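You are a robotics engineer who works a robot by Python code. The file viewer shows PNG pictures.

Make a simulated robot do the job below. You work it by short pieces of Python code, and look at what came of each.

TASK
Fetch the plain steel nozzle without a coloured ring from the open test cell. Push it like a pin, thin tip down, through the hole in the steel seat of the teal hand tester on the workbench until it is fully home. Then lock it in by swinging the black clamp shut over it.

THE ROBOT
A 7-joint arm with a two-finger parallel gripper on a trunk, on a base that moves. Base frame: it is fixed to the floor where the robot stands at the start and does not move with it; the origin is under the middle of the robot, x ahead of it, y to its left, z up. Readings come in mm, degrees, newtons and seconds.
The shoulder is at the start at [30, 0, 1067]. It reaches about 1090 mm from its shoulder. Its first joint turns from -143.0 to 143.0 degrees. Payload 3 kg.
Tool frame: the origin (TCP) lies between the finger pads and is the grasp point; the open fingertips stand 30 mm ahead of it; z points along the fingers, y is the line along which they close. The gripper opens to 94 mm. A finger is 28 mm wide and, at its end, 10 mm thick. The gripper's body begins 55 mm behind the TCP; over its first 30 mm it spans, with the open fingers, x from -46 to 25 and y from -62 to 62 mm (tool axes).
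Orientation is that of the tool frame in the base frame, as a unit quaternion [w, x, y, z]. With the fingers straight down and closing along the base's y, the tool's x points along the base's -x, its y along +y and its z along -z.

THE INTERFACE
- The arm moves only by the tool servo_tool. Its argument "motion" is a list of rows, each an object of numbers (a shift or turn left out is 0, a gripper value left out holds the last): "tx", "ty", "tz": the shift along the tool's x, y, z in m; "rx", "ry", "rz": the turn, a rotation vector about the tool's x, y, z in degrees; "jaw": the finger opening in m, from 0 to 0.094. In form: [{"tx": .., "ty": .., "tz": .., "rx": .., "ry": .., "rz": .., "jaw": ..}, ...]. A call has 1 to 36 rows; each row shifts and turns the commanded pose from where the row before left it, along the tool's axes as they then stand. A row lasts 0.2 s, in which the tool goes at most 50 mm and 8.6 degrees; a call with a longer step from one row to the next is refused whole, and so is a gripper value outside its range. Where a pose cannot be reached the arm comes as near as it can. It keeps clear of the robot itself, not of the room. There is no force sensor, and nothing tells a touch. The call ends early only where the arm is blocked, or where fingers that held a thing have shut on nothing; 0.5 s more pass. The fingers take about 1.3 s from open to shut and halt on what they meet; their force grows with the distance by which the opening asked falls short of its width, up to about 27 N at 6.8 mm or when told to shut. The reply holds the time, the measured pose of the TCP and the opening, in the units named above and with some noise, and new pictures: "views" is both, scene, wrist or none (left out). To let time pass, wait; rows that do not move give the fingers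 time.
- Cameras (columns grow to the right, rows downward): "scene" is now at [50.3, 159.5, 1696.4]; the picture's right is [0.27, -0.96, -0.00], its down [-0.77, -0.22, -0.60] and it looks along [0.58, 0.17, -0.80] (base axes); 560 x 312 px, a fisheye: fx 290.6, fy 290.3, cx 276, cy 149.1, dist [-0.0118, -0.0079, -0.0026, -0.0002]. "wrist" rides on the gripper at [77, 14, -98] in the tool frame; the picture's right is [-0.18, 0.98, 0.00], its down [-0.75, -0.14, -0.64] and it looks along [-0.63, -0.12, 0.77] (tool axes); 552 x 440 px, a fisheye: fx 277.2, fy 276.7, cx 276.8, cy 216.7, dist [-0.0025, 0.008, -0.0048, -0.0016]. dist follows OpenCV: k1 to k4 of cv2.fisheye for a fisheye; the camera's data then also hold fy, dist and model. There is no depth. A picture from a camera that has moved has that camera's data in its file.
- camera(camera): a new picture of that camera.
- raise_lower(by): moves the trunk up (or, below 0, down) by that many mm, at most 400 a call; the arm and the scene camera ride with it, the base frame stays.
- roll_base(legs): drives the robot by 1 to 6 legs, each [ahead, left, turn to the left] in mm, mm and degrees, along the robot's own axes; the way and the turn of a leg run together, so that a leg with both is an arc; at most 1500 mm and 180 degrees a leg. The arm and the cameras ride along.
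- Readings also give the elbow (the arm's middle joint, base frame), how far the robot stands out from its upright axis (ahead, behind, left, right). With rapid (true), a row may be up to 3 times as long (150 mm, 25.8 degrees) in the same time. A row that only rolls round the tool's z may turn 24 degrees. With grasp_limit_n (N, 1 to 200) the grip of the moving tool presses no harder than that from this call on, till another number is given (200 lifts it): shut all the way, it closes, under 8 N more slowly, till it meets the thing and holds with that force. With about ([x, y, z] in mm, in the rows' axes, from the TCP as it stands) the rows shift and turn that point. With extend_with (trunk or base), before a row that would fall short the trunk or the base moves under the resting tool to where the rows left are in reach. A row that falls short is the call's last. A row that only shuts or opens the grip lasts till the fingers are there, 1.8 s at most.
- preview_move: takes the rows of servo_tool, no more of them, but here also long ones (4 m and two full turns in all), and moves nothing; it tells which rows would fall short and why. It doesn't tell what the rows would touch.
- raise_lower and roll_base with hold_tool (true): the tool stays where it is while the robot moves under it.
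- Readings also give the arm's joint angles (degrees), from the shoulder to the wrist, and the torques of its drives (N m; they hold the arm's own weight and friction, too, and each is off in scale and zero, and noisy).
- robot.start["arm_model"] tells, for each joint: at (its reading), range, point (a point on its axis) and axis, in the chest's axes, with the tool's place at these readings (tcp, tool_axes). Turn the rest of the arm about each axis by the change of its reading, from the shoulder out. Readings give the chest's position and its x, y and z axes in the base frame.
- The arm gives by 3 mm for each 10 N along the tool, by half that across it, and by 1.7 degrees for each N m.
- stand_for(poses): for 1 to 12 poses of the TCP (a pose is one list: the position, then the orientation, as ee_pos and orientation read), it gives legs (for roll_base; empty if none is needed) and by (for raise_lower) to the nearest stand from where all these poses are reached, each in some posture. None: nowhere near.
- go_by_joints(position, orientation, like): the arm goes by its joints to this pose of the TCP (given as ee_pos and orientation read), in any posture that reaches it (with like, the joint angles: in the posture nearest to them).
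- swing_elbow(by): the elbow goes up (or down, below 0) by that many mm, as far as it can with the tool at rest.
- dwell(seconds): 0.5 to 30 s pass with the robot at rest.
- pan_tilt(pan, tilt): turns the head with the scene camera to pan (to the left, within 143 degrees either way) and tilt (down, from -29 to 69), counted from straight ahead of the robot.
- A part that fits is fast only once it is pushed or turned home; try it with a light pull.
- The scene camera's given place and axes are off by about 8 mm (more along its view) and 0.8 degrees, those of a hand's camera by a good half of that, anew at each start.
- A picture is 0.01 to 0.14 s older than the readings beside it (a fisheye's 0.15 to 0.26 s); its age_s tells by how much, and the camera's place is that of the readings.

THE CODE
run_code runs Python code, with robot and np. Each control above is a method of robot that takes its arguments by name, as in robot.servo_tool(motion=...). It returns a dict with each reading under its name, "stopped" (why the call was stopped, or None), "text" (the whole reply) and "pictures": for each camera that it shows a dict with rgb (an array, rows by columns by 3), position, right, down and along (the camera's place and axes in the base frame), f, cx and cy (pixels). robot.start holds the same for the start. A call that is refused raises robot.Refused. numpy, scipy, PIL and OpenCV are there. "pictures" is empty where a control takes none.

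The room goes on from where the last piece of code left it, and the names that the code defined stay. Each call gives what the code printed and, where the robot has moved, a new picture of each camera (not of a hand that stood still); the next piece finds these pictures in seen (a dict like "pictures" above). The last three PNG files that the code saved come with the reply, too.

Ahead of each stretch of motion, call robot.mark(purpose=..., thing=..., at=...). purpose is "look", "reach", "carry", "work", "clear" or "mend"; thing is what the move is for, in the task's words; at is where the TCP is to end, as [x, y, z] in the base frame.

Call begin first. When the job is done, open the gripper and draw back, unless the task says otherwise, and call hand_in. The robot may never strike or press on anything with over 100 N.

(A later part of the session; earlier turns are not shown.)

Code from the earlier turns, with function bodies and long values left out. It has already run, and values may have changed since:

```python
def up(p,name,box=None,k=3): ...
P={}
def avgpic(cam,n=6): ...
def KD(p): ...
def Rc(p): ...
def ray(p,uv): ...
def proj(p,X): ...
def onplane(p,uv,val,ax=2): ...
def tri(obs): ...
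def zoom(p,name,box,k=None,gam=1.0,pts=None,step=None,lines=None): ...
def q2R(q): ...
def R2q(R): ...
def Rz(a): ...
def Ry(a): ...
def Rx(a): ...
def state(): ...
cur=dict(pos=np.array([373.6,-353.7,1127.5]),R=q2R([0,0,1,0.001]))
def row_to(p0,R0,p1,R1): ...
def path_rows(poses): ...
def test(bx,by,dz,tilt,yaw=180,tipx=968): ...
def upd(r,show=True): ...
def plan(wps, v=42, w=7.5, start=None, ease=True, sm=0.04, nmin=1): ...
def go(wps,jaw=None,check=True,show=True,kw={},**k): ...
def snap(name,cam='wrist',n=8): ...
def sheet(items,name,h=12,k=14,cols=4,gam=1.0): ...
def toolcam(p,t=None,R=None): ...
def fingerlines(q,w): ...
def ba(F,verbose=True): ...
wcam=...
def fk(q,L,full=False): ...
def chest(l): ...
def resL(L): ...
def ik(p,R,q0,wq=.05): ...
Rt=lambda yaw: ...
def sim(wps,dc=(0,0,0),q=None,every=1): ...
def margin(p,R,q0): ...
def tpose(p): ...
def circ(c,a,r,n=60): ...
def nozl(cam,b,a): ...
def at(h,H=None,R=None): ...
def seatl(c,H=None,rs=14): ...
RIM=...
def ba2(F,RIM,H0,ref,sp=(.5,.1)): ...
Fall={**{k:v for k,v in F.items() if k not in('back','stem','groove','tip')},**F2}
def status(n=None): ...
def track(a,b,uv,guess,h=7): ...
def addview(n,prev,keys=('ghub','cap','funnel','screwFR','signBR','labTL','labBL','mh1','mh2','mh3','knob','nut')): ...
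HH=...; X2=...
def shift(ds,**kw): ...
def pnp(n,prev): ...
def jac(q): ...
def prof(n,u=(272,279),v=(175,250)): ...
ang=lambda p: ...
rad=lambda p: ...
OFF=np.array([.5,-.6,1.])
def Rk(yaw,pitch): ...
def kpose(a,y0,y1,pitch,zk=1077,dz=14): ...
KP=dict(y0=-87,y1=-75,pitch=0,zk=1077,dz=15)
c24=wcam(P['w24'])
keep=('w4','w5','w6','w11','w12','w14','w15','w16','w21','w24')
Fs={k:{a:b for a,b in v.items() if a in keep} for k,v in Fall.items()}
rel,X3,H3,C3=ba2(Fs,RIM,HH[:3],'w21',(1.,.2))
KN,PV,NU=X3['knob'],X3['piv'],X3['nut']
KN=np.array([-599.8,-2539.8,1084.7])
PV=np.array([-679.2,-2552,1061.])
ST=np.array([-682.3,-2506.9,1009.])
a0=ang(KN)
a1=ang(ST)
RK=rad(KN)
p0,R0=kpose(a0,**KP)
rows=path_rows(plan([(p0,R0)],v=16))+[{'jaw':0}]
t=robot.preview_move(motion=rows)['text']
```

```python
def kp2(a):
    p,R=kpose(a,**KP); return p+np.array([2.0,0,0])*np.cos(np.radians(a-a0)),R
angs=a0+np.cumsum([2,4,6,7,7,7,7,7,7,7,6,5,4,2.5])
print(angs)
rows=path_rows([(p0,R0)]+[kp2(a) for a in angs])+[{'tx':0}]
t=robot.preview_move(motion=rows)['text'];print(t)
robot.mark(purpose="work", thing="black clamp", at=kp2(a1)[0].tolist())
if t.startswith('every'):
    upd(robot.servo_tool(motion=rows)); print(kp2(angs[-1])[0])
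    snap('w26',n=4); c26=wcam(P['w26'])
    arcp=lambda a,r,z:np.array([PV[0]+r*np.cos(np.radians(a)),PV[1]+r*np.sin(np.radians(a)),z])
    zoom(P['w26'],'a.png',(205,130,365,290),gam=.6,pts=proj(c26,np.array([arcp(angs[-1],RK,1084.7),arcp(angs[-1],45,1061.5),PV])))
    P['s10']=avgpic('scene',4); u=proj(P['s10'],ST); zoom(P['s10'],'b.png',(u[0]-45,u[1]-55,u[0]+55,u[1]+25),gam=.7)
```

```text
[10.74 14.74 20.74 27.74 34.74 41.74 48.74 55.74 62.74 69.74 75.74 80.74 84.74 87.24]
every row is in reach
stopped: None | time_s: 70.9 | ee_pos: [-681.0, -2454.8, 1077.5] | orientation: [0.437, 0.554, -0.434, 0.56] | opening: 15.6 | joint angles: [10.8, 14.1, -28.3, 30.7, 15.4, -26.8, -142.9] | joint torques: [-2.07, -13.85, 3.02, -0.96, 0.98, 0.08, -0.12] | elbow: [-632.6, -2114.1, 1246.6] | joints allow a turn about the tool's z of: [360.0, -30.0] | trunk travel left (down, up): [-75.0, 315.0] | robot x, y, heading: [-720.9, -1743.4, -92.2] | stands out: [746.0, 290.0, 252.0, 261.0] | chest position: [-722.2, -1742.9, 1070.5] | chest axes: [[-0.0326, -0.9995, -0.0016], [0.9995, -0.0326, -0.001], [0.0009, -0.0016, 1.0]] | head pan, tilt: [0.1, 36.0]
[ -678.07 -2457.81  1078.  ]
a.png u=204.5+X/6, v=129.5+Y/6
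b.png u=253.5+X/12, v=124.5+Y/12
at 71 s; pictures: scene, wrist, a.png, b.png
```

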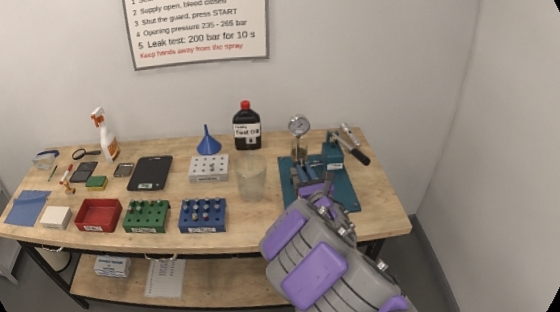

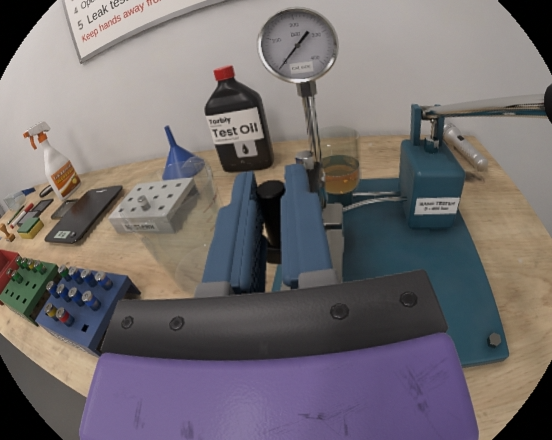

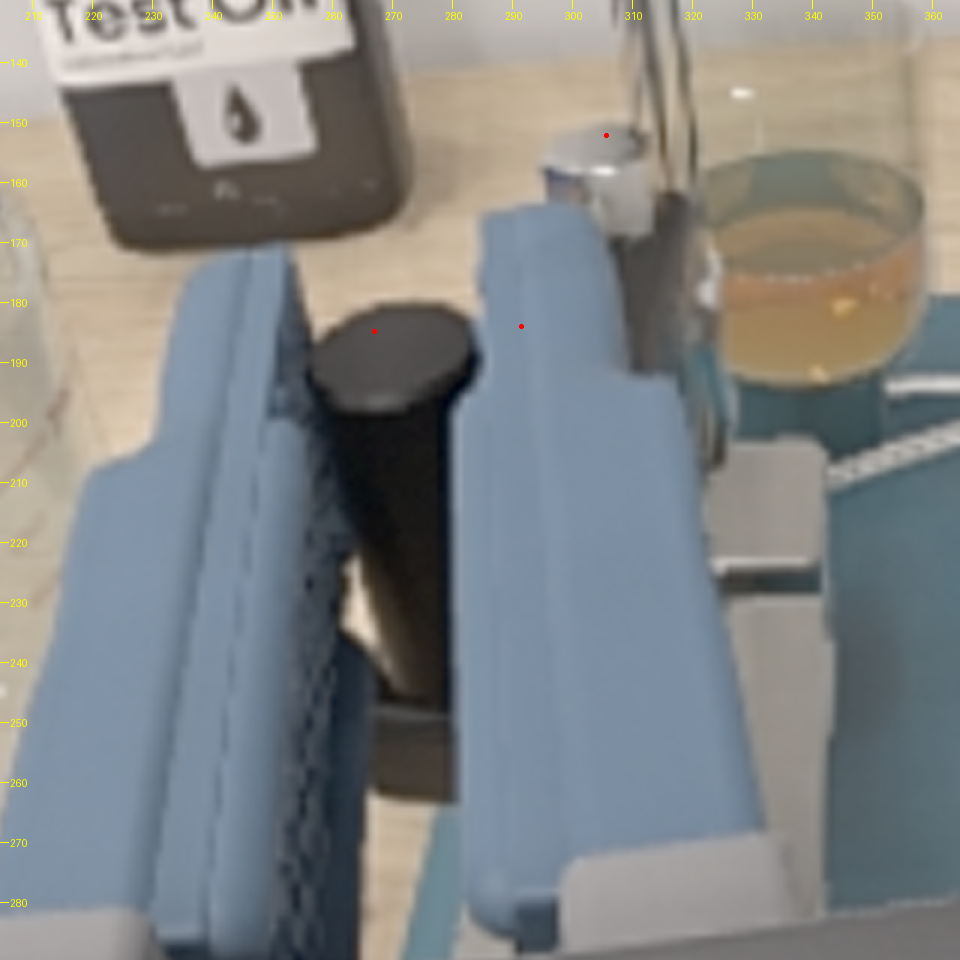

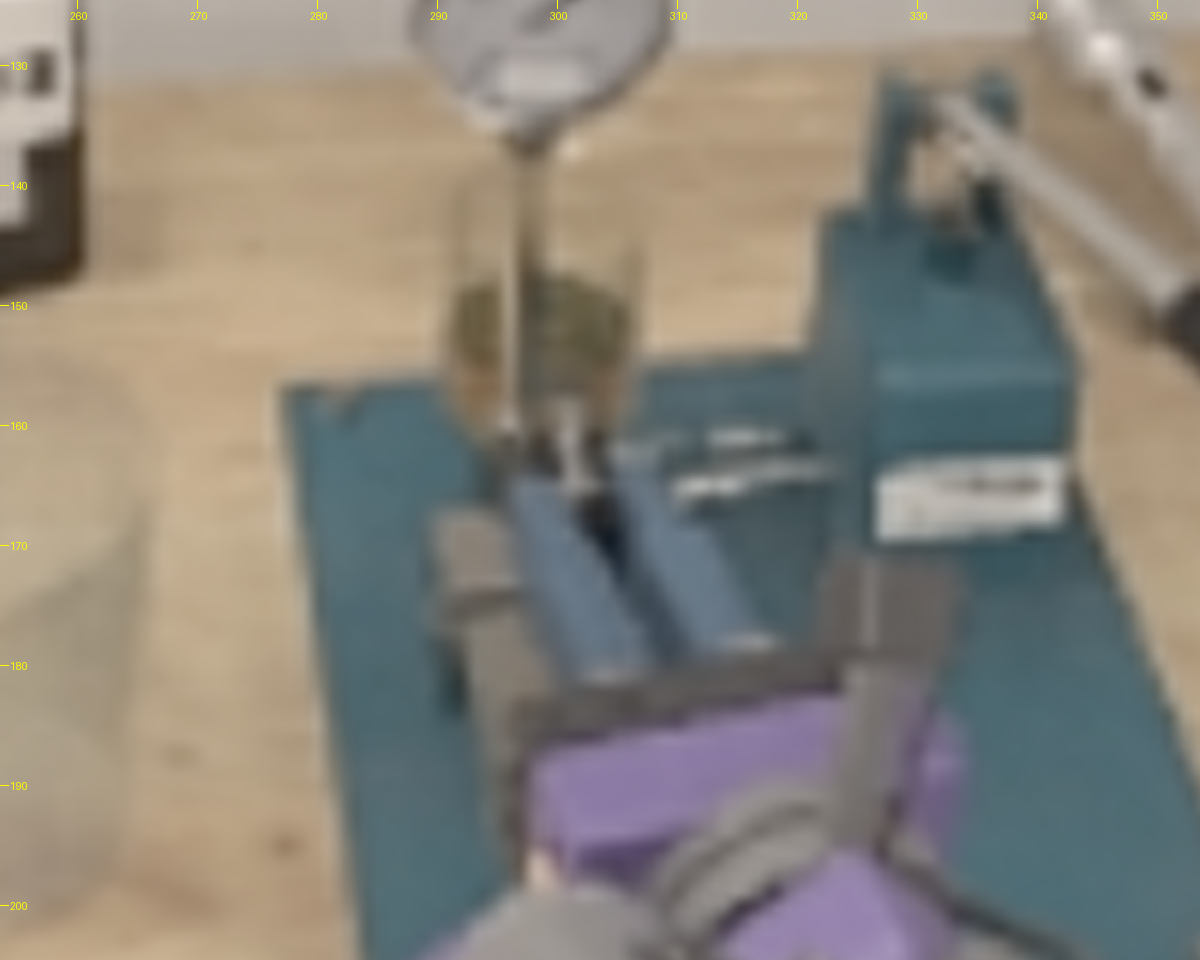

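```python
def kang():
    k=cur['pos']+cur['R']@np.array([0,0,14.]); return k,ang(k-OFF)
print(kang())
r=shift([[-3,0,0],[-3,-.2,0],[-2,-.2,0],[0,0,0],[0,0,0]])
print(kang()); print(jac(r['joint angles']))
snap('w27',n=4); c27=wcam(P['w27'])
zoom(P['w27'],'a.png',(205,130,365,290),gam=.6,pts=proj(c27,np.array([arcp(a1,RK,1084.7),arcp(a1,45,1061.5),PV])))
```

```text
(array([ -677.62, -2468.39,  1077.63]), np.float64(89.26740640780437))
stopped: None | time_s: 72.0 | ee_pos: [-687.1, -2457.1, 1076.8] | orientation: [0.435, 0.557, -0.431, 0.562] | opening: 15.5 | joint angles: [12.5, 14.1, -28.6, 30.6, 14.2, -27.1, -142.5] | joint torques: [0.25, -7.68, 4.07, 5.01, 1.29, 3.28, -0.15] | elbow: [-644.0, -2114.9, 1244.3] | joints allow a turn about the tool's z of: [360.0, -30.0] | trunk travel left (down, up): [-75.0, 315.0] | robot x, y, heading: [-720.9, -1743.4, -92.2] | stands out: [747.0, 290.0, 252.0, 261.0] | chest position: [-721.6, -1743.3, 1069.7] | chest axes: [[-0.0325, -0.9995, -0.0013], [0.9995, -0.0325, -0.0015], [0.0014, -0.0013, 1.0]] | head pan, tilt: [0.1, 36.0]
(array([ -683.59, -2470.65,  1076.93]), np.float64(93.41379470479724))
[[-0.71 -0.04  0.  ]
 [ 0.01  0.05 -0.65]
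 [-0.27 -0.07  0.15]
 [-0.36  0.16 -0.28]
 [-0.24 -0.05  0.18]
 [-0.17 -0.01 -0.22]
 [-0.01 -0.   -0.  ]]
a.png u=204.5+X/6, v=129.5+Y/6
at 72 s; pictures: scene, wrist, a.png
```

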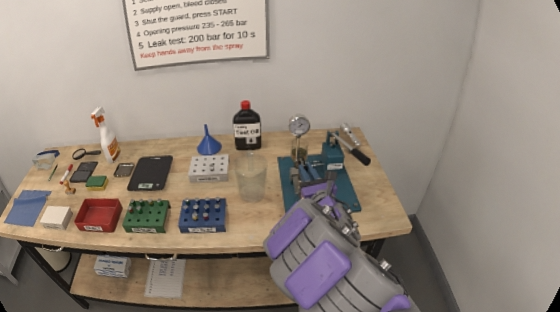

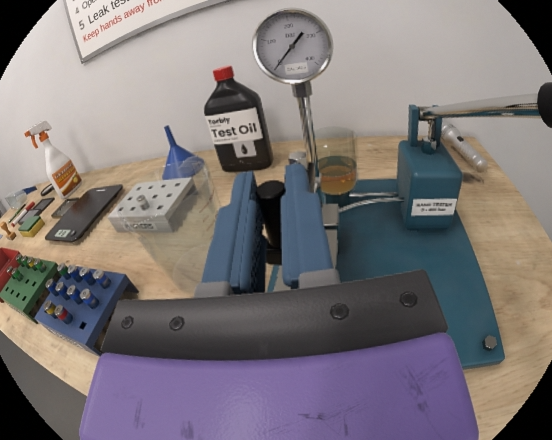

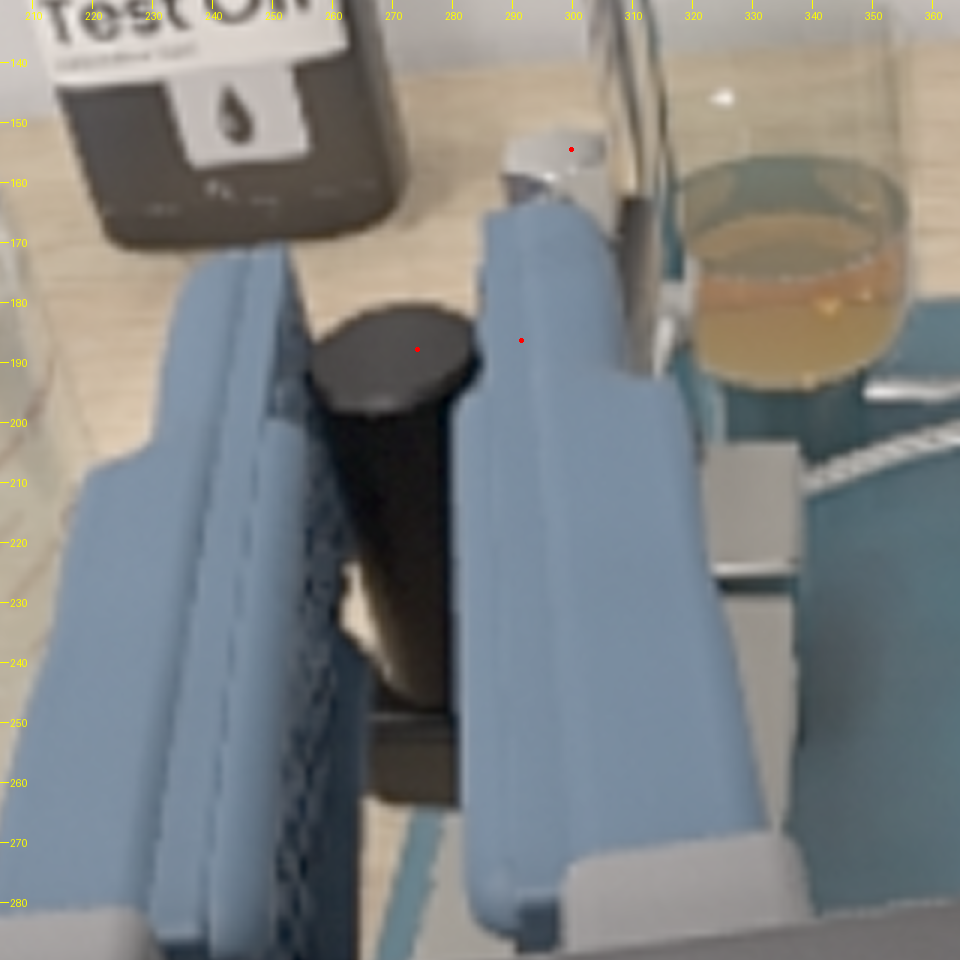

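```python
r=shift([[-2,-.1,1],[-1.5,-.1,.7],[0,0,0],[0,0,0]])
print(kang())
snap('w28',n=4); c28=wcam(P['w28'])
for nm,uv in (('gauge',(292.5,45)),('piv',(297,154)),('cap',(223.5,73))):
    print(nm,track('w27','w28',uv,np.array(uv)+[-1,0],h=6)[0]-uv, track('w27','w26',uv,np.array(uv)+[4,0],h=6)[0]-uv)
zoom(P['w28'],'a.png',(205,130,365,290),gam=.6)
```

```text
stopped: None | time_s: 72.9 | ee_pos: [-687.4, -2457.2, 1076.8] | orientation: [0.433, 0.558, -0.431, 0.561] | opening: 15.5 | joint angles: [12.9, 14.0, -28.7, 30.6, 13.7, -27.1, -142.1] | joint torques: [4.34, -20.14, 8.39, 5.74, 3.57, 2.21, -0.16] | elbow: [-640.4, -2114.0, 1245.8] | joints allow a turn about the tool's z of: [360.0, -30.0] | trunk travel left (down, up): [-75.0, 315.0] | robot x, y, heading: [-720.8, -1743.4, -92.2] | stands out: [748.0, 289.0, 252.0, 261.0] | chest position: [-720.7, -1743.5, 1069.4] | chest axes: [[-0.0323, -0.9995, -0.0017], [0.9995, -0.0323, -0.0029], [0.0029, -0.0018, 1.0]] | head pan, tilt: [0.1, 36.0]
(array([ -683.86, -2470.74,  1076.87]), np.float64(93.605649677467))
gauge [-0.32 -0.39] [ 5.25 -0.77]
piv [-0.5  -0.06] [ 5.38 -0.7 ]
cap [-0.87 -0.27] [ 0.11 -0.16]
a.png u=204.5+X/6, v=129.5+Y/6
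at 73 s; pictures: scene, wrist, a.png
```

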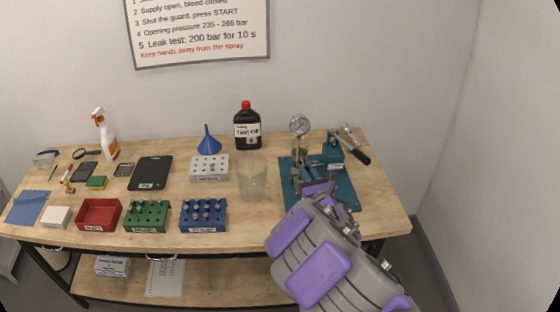

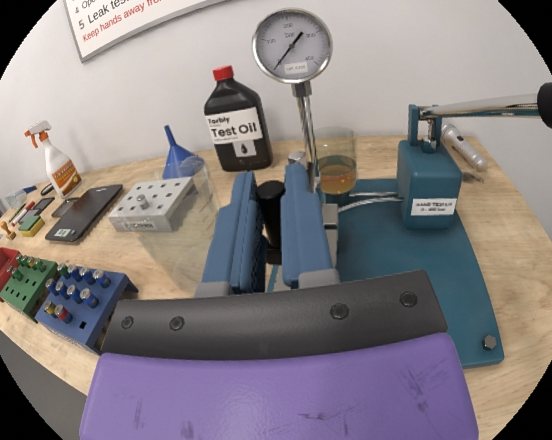

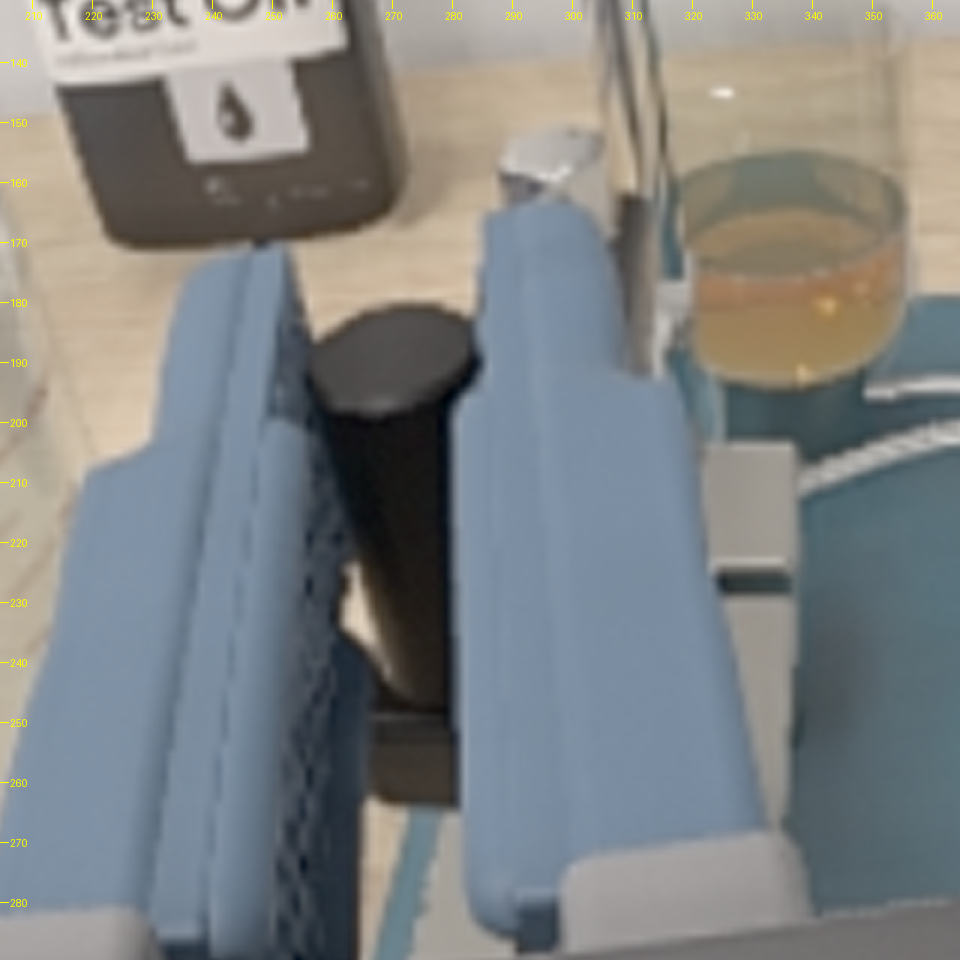

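```python
pe=cur['pos']-cur['R'][:,2]*150
robot.mark(purpose="clear", thing="black clamp", at=pe.tolist())
t=cur['R'].T@np.array([3.5,0,0])/1000
rows=[dict(tx=float(t[0]),ty=float(t[1]),tz=float(t[2])),{'jaw':.05}]+[dict(tz=-d/1000) for d in (8,18,28,32,30,22,12)]
rows[4]['jaw']=.094
t=robot.preview_move(motion=rows)['text'];print(t)
sim([(cur['pos']-cur['R'][:,2]*d,cur['R']) for d in (50,100,150)])
if t.startswith('every'):
    upd(robot.servo_tool(motion=rows,grasp_limit_n=200))
    snap('w29',n=6); c29=wcam(P['w29']); u=proj(c29,ST+[0,0,30])
    zoom(P['w29'],'a.png',(u[0]-60,u[1]-60,u[0]+60,u[1]+60),gam=.6)
    P['s11']=avgpic('scene',4); zoom(P['s11'],'b.png',(0,80,420,260),k=3,gam=.8)
```

```text
would fall short: row 7, 8, 9 (row 7: joint 4, 7 at its end (1 is at the shoulder); short by 24.0 mm and 0.0 degrees; the last pose is in reach with the trunk moved by 150.0 mm; with extend_with the robot looks for a place from which the rows are in reach)
[ -700. -2409.  1077.] [   8.   13.  -28.   34.   15.  -31. -139.] 0.0 elbow [ -627. -2096.  1245.] zmin 1076.0
[ -713. -2360.  1076.] [   9.   12.   -6.   37.  -18.  -33. -172.] 1.1 elbow [ -749. -2099.  1302.] zmin 1075.0
[ -725. -2312.  1076.] [  18.   12.   -7.   37.  -33.  -33. -172.] 36.9 elbow [ -799. -2088.  1307.] zmin 1075.0
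at 73 s; pictures: scene, wrist
```

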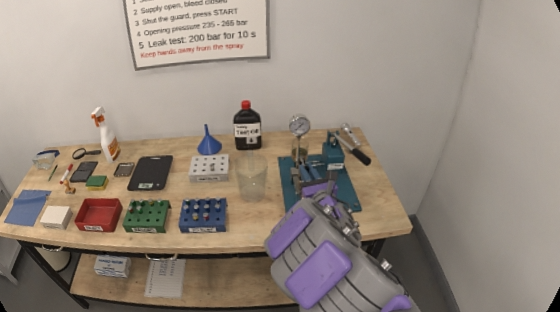

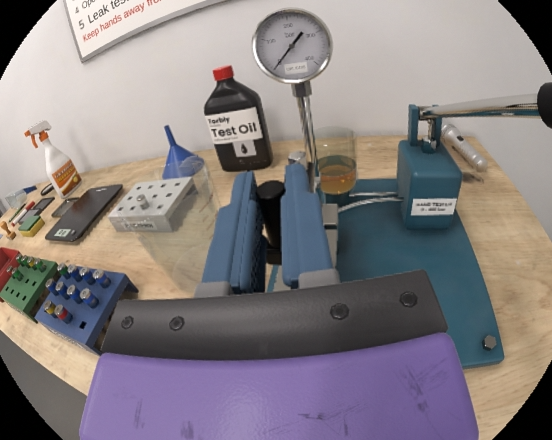

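```python
pe=cur['pos']-cur['R'][:,2]*75
robot.mark(purpose="clear", thing="black clamp", at=pe.tolist())
t=cur['R'].T@np.array([3.5,0,0])/1000
rows=[dict(tx=float(t[0]),ty=float(t[1]),tz=float(t[2])),{'jaw':.045}]+[dict(tz=-d/1000) for d in (8,17,22,19,9)]
rows[2]['jaw']=.094
t=robot.preview_move(motion=rows)['text'];print(t)
if t.startswith('every'):
    upd(robot.servo_tool(motion=rows,grasp_limit_n=200))
    snap('w29',n=6); c29=wcam(P['w29']); u=proj(c29,ST+[0,0,30])
    zoom(P['w29'],'a.png',(u[0]-60,u[1]-65,u[0]+60,u[1]+55),gam=.6,pts=proj(c29,np.array([arcp(a1,RK,1084.7),arcp(a1,45,1061.5),PV,ST])))
```

```text
every row is in reach
stopped: None | time_s: 75.3 | ee_pos: [-705.6, -2385.1, 1078.4] | orientation: [0.434, 0.556, -0.435, 0.56] | opening: 93.8 | joint angles: [3.3, 12.9, -25.6, 36.5, 15.0, -32.2, -139.0] | joint torques: [-1.69, -14.84, 0.44, -0.67, 1.6, -1.06, -0.1] | elbow: [-628.6, -2084.1, 1250.6] | joints allow a turn about the tool's z of: [360.0, -40.0] | trunk travel left (down, up): [-75.0, 315.0] | robot x, y, heading: [-720.9, -1743.4, -92.2] | stands out: [688.0, 289.0, 252.0, 261.0] | chest position: [-721.9, -1744.1, 1068.4] | chest axes: [[-0.0325, -0.9995, -0.0022], [0.9995, -0.0325, -0.0011], [0.001, -0.0023, 1.0]] | head pan, tilt: [0.1, 36.0]
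a.png u=229.5+X/8, v=99.5+Y/8
at 75 s; pictures: scene, wrist, a.png
```

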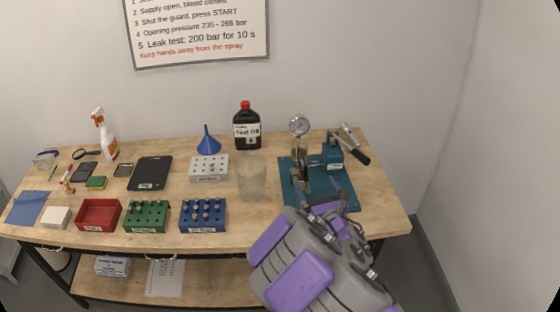

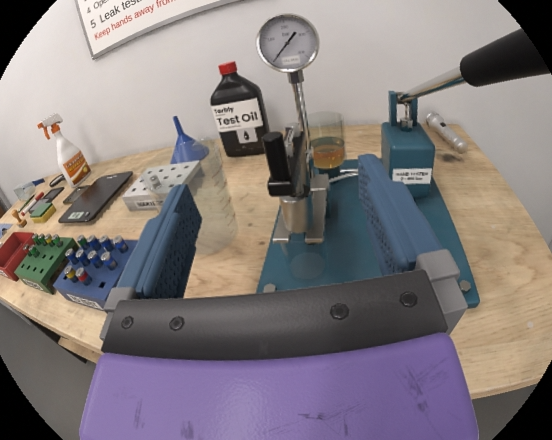

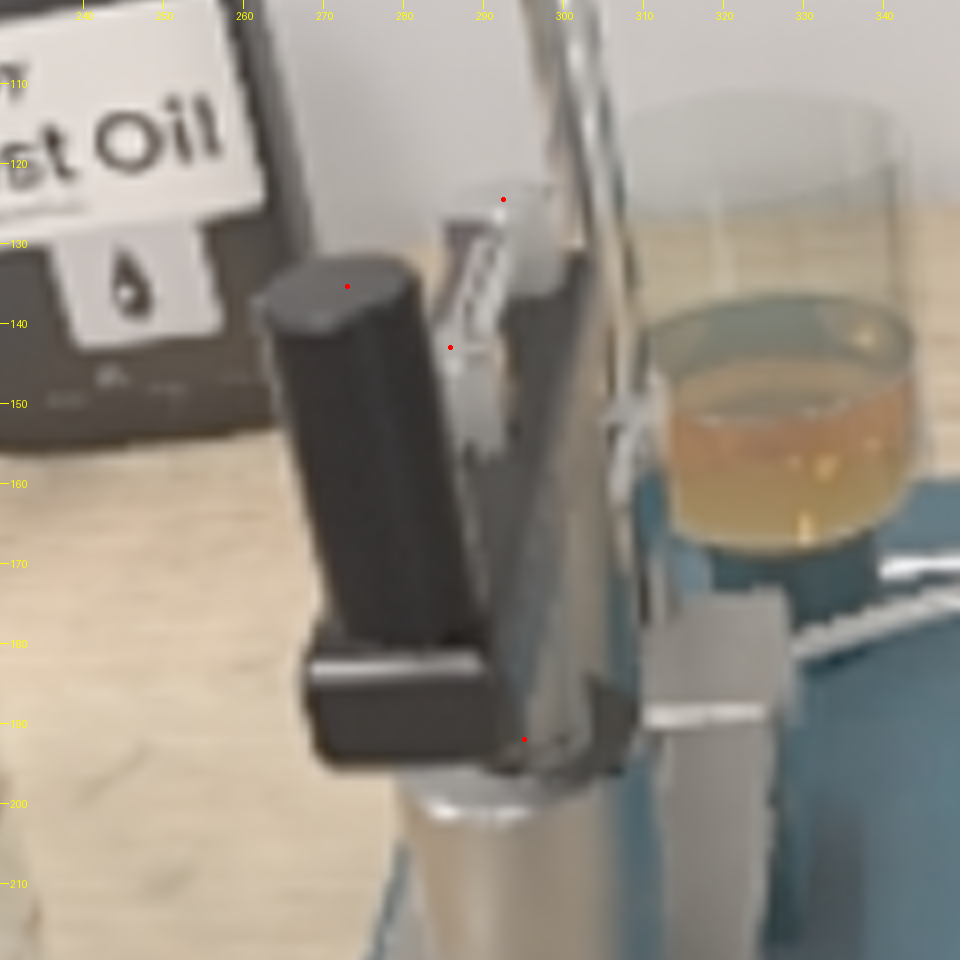

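```python
robot.mark(purpose="clear", thing="teal hand tester", at=(cur['pos']+[5,150,0]).tolist())
upd(robot.roll_base(legs=[[-150,0,0]]))
snap('w30',n=6); c30=wcam(P['w30']); u=proj(c30,ST+[0,0,30])
zoom(P['w30'],'a.png',(u[0]-45,u[1]-45,u[0]+45,u[1]+55),gam=.7,pts=proj(c30,np.array([arcp(a1,RK,1084.7),PV])))
P['s11']=avgpic('scene',4); zoom(P['s11'],'b.png',(0,60,420,240),k=3,gam=.8)
```

```text
stopped: None | time_s: 76.8 | ee_pos: [-701.8, -2233.8, 1077.9] | orientation: [0.435, 0.556, -0.435, 0.559] | opening: 93.8 | joint angles: [3.4, 12.9, -25.7, 36.5, 14.9, -32.2, -139.0] | joint torques: [-2.03, -15.45, 1.64, -0.83, 1.51, -0.85, -0.12] | elbow: [-626.6, -1936.0, 1249.8] | trunk travel left (down, up): [-76.0, 314.0] | robot x, y, heading: [-718.9, -1590.5, -92.0] | stands out: [688.0, 289.0, 255.0, 261.0] | chest position: [-717.0, -1590.6, 1068.1] | chest axes: [[-0.034, -0.9994, -0.0019], [0.9994, -0.034, -0.0011], [0.001, -0.0019, 1.0]] | head pan, tilt: [0.1, 36.0]
a.png u=268.5+X/10, v=63.5+Y/10
b.png u=-0.5+X/3, v=59.5+Y/3
at 77 s; pictures: scene, wrist, a.png, b.png
```

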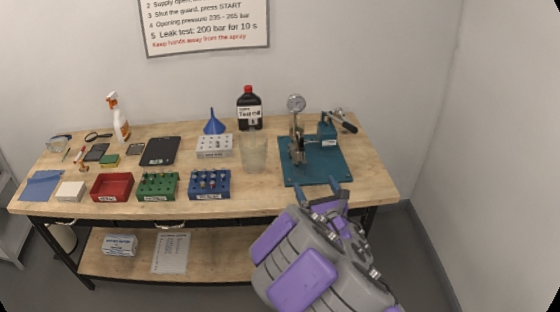

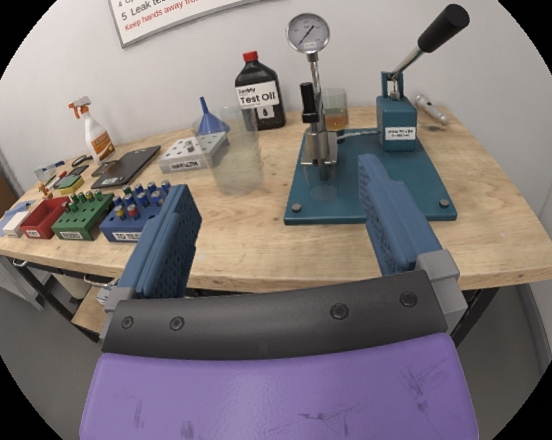

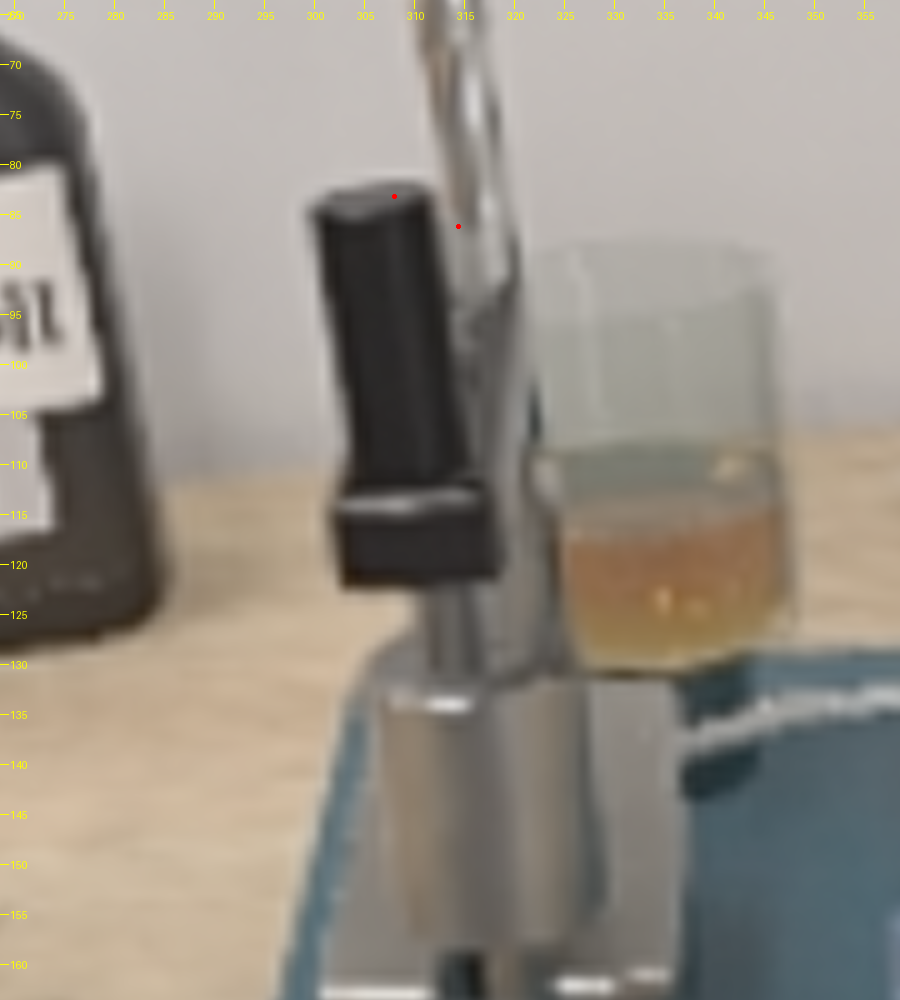

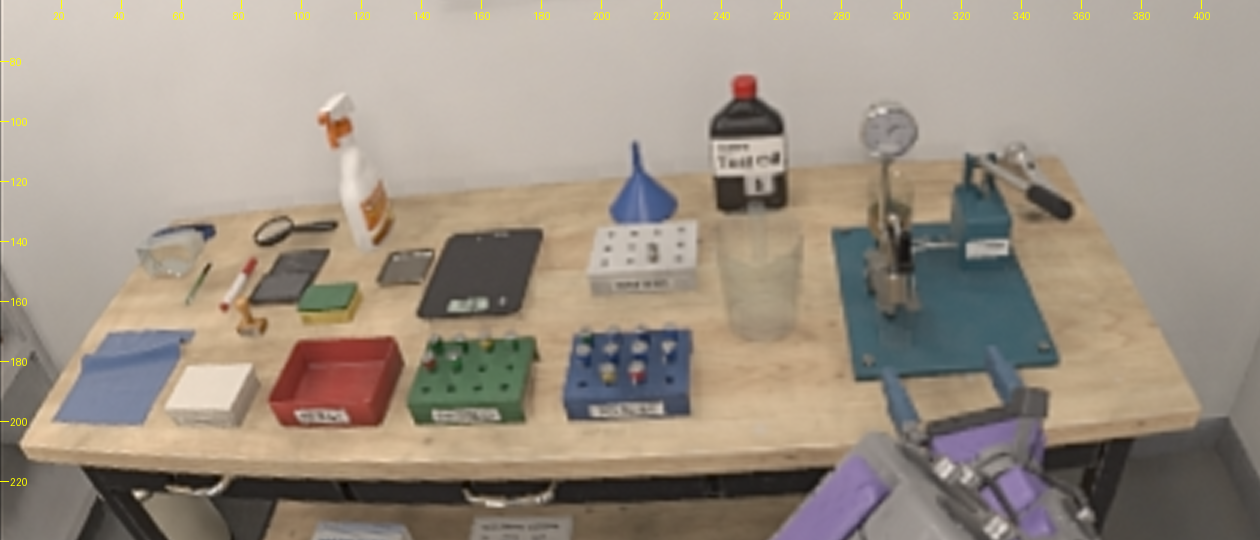

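Request:
hand_in()

```text
Handed in.
```

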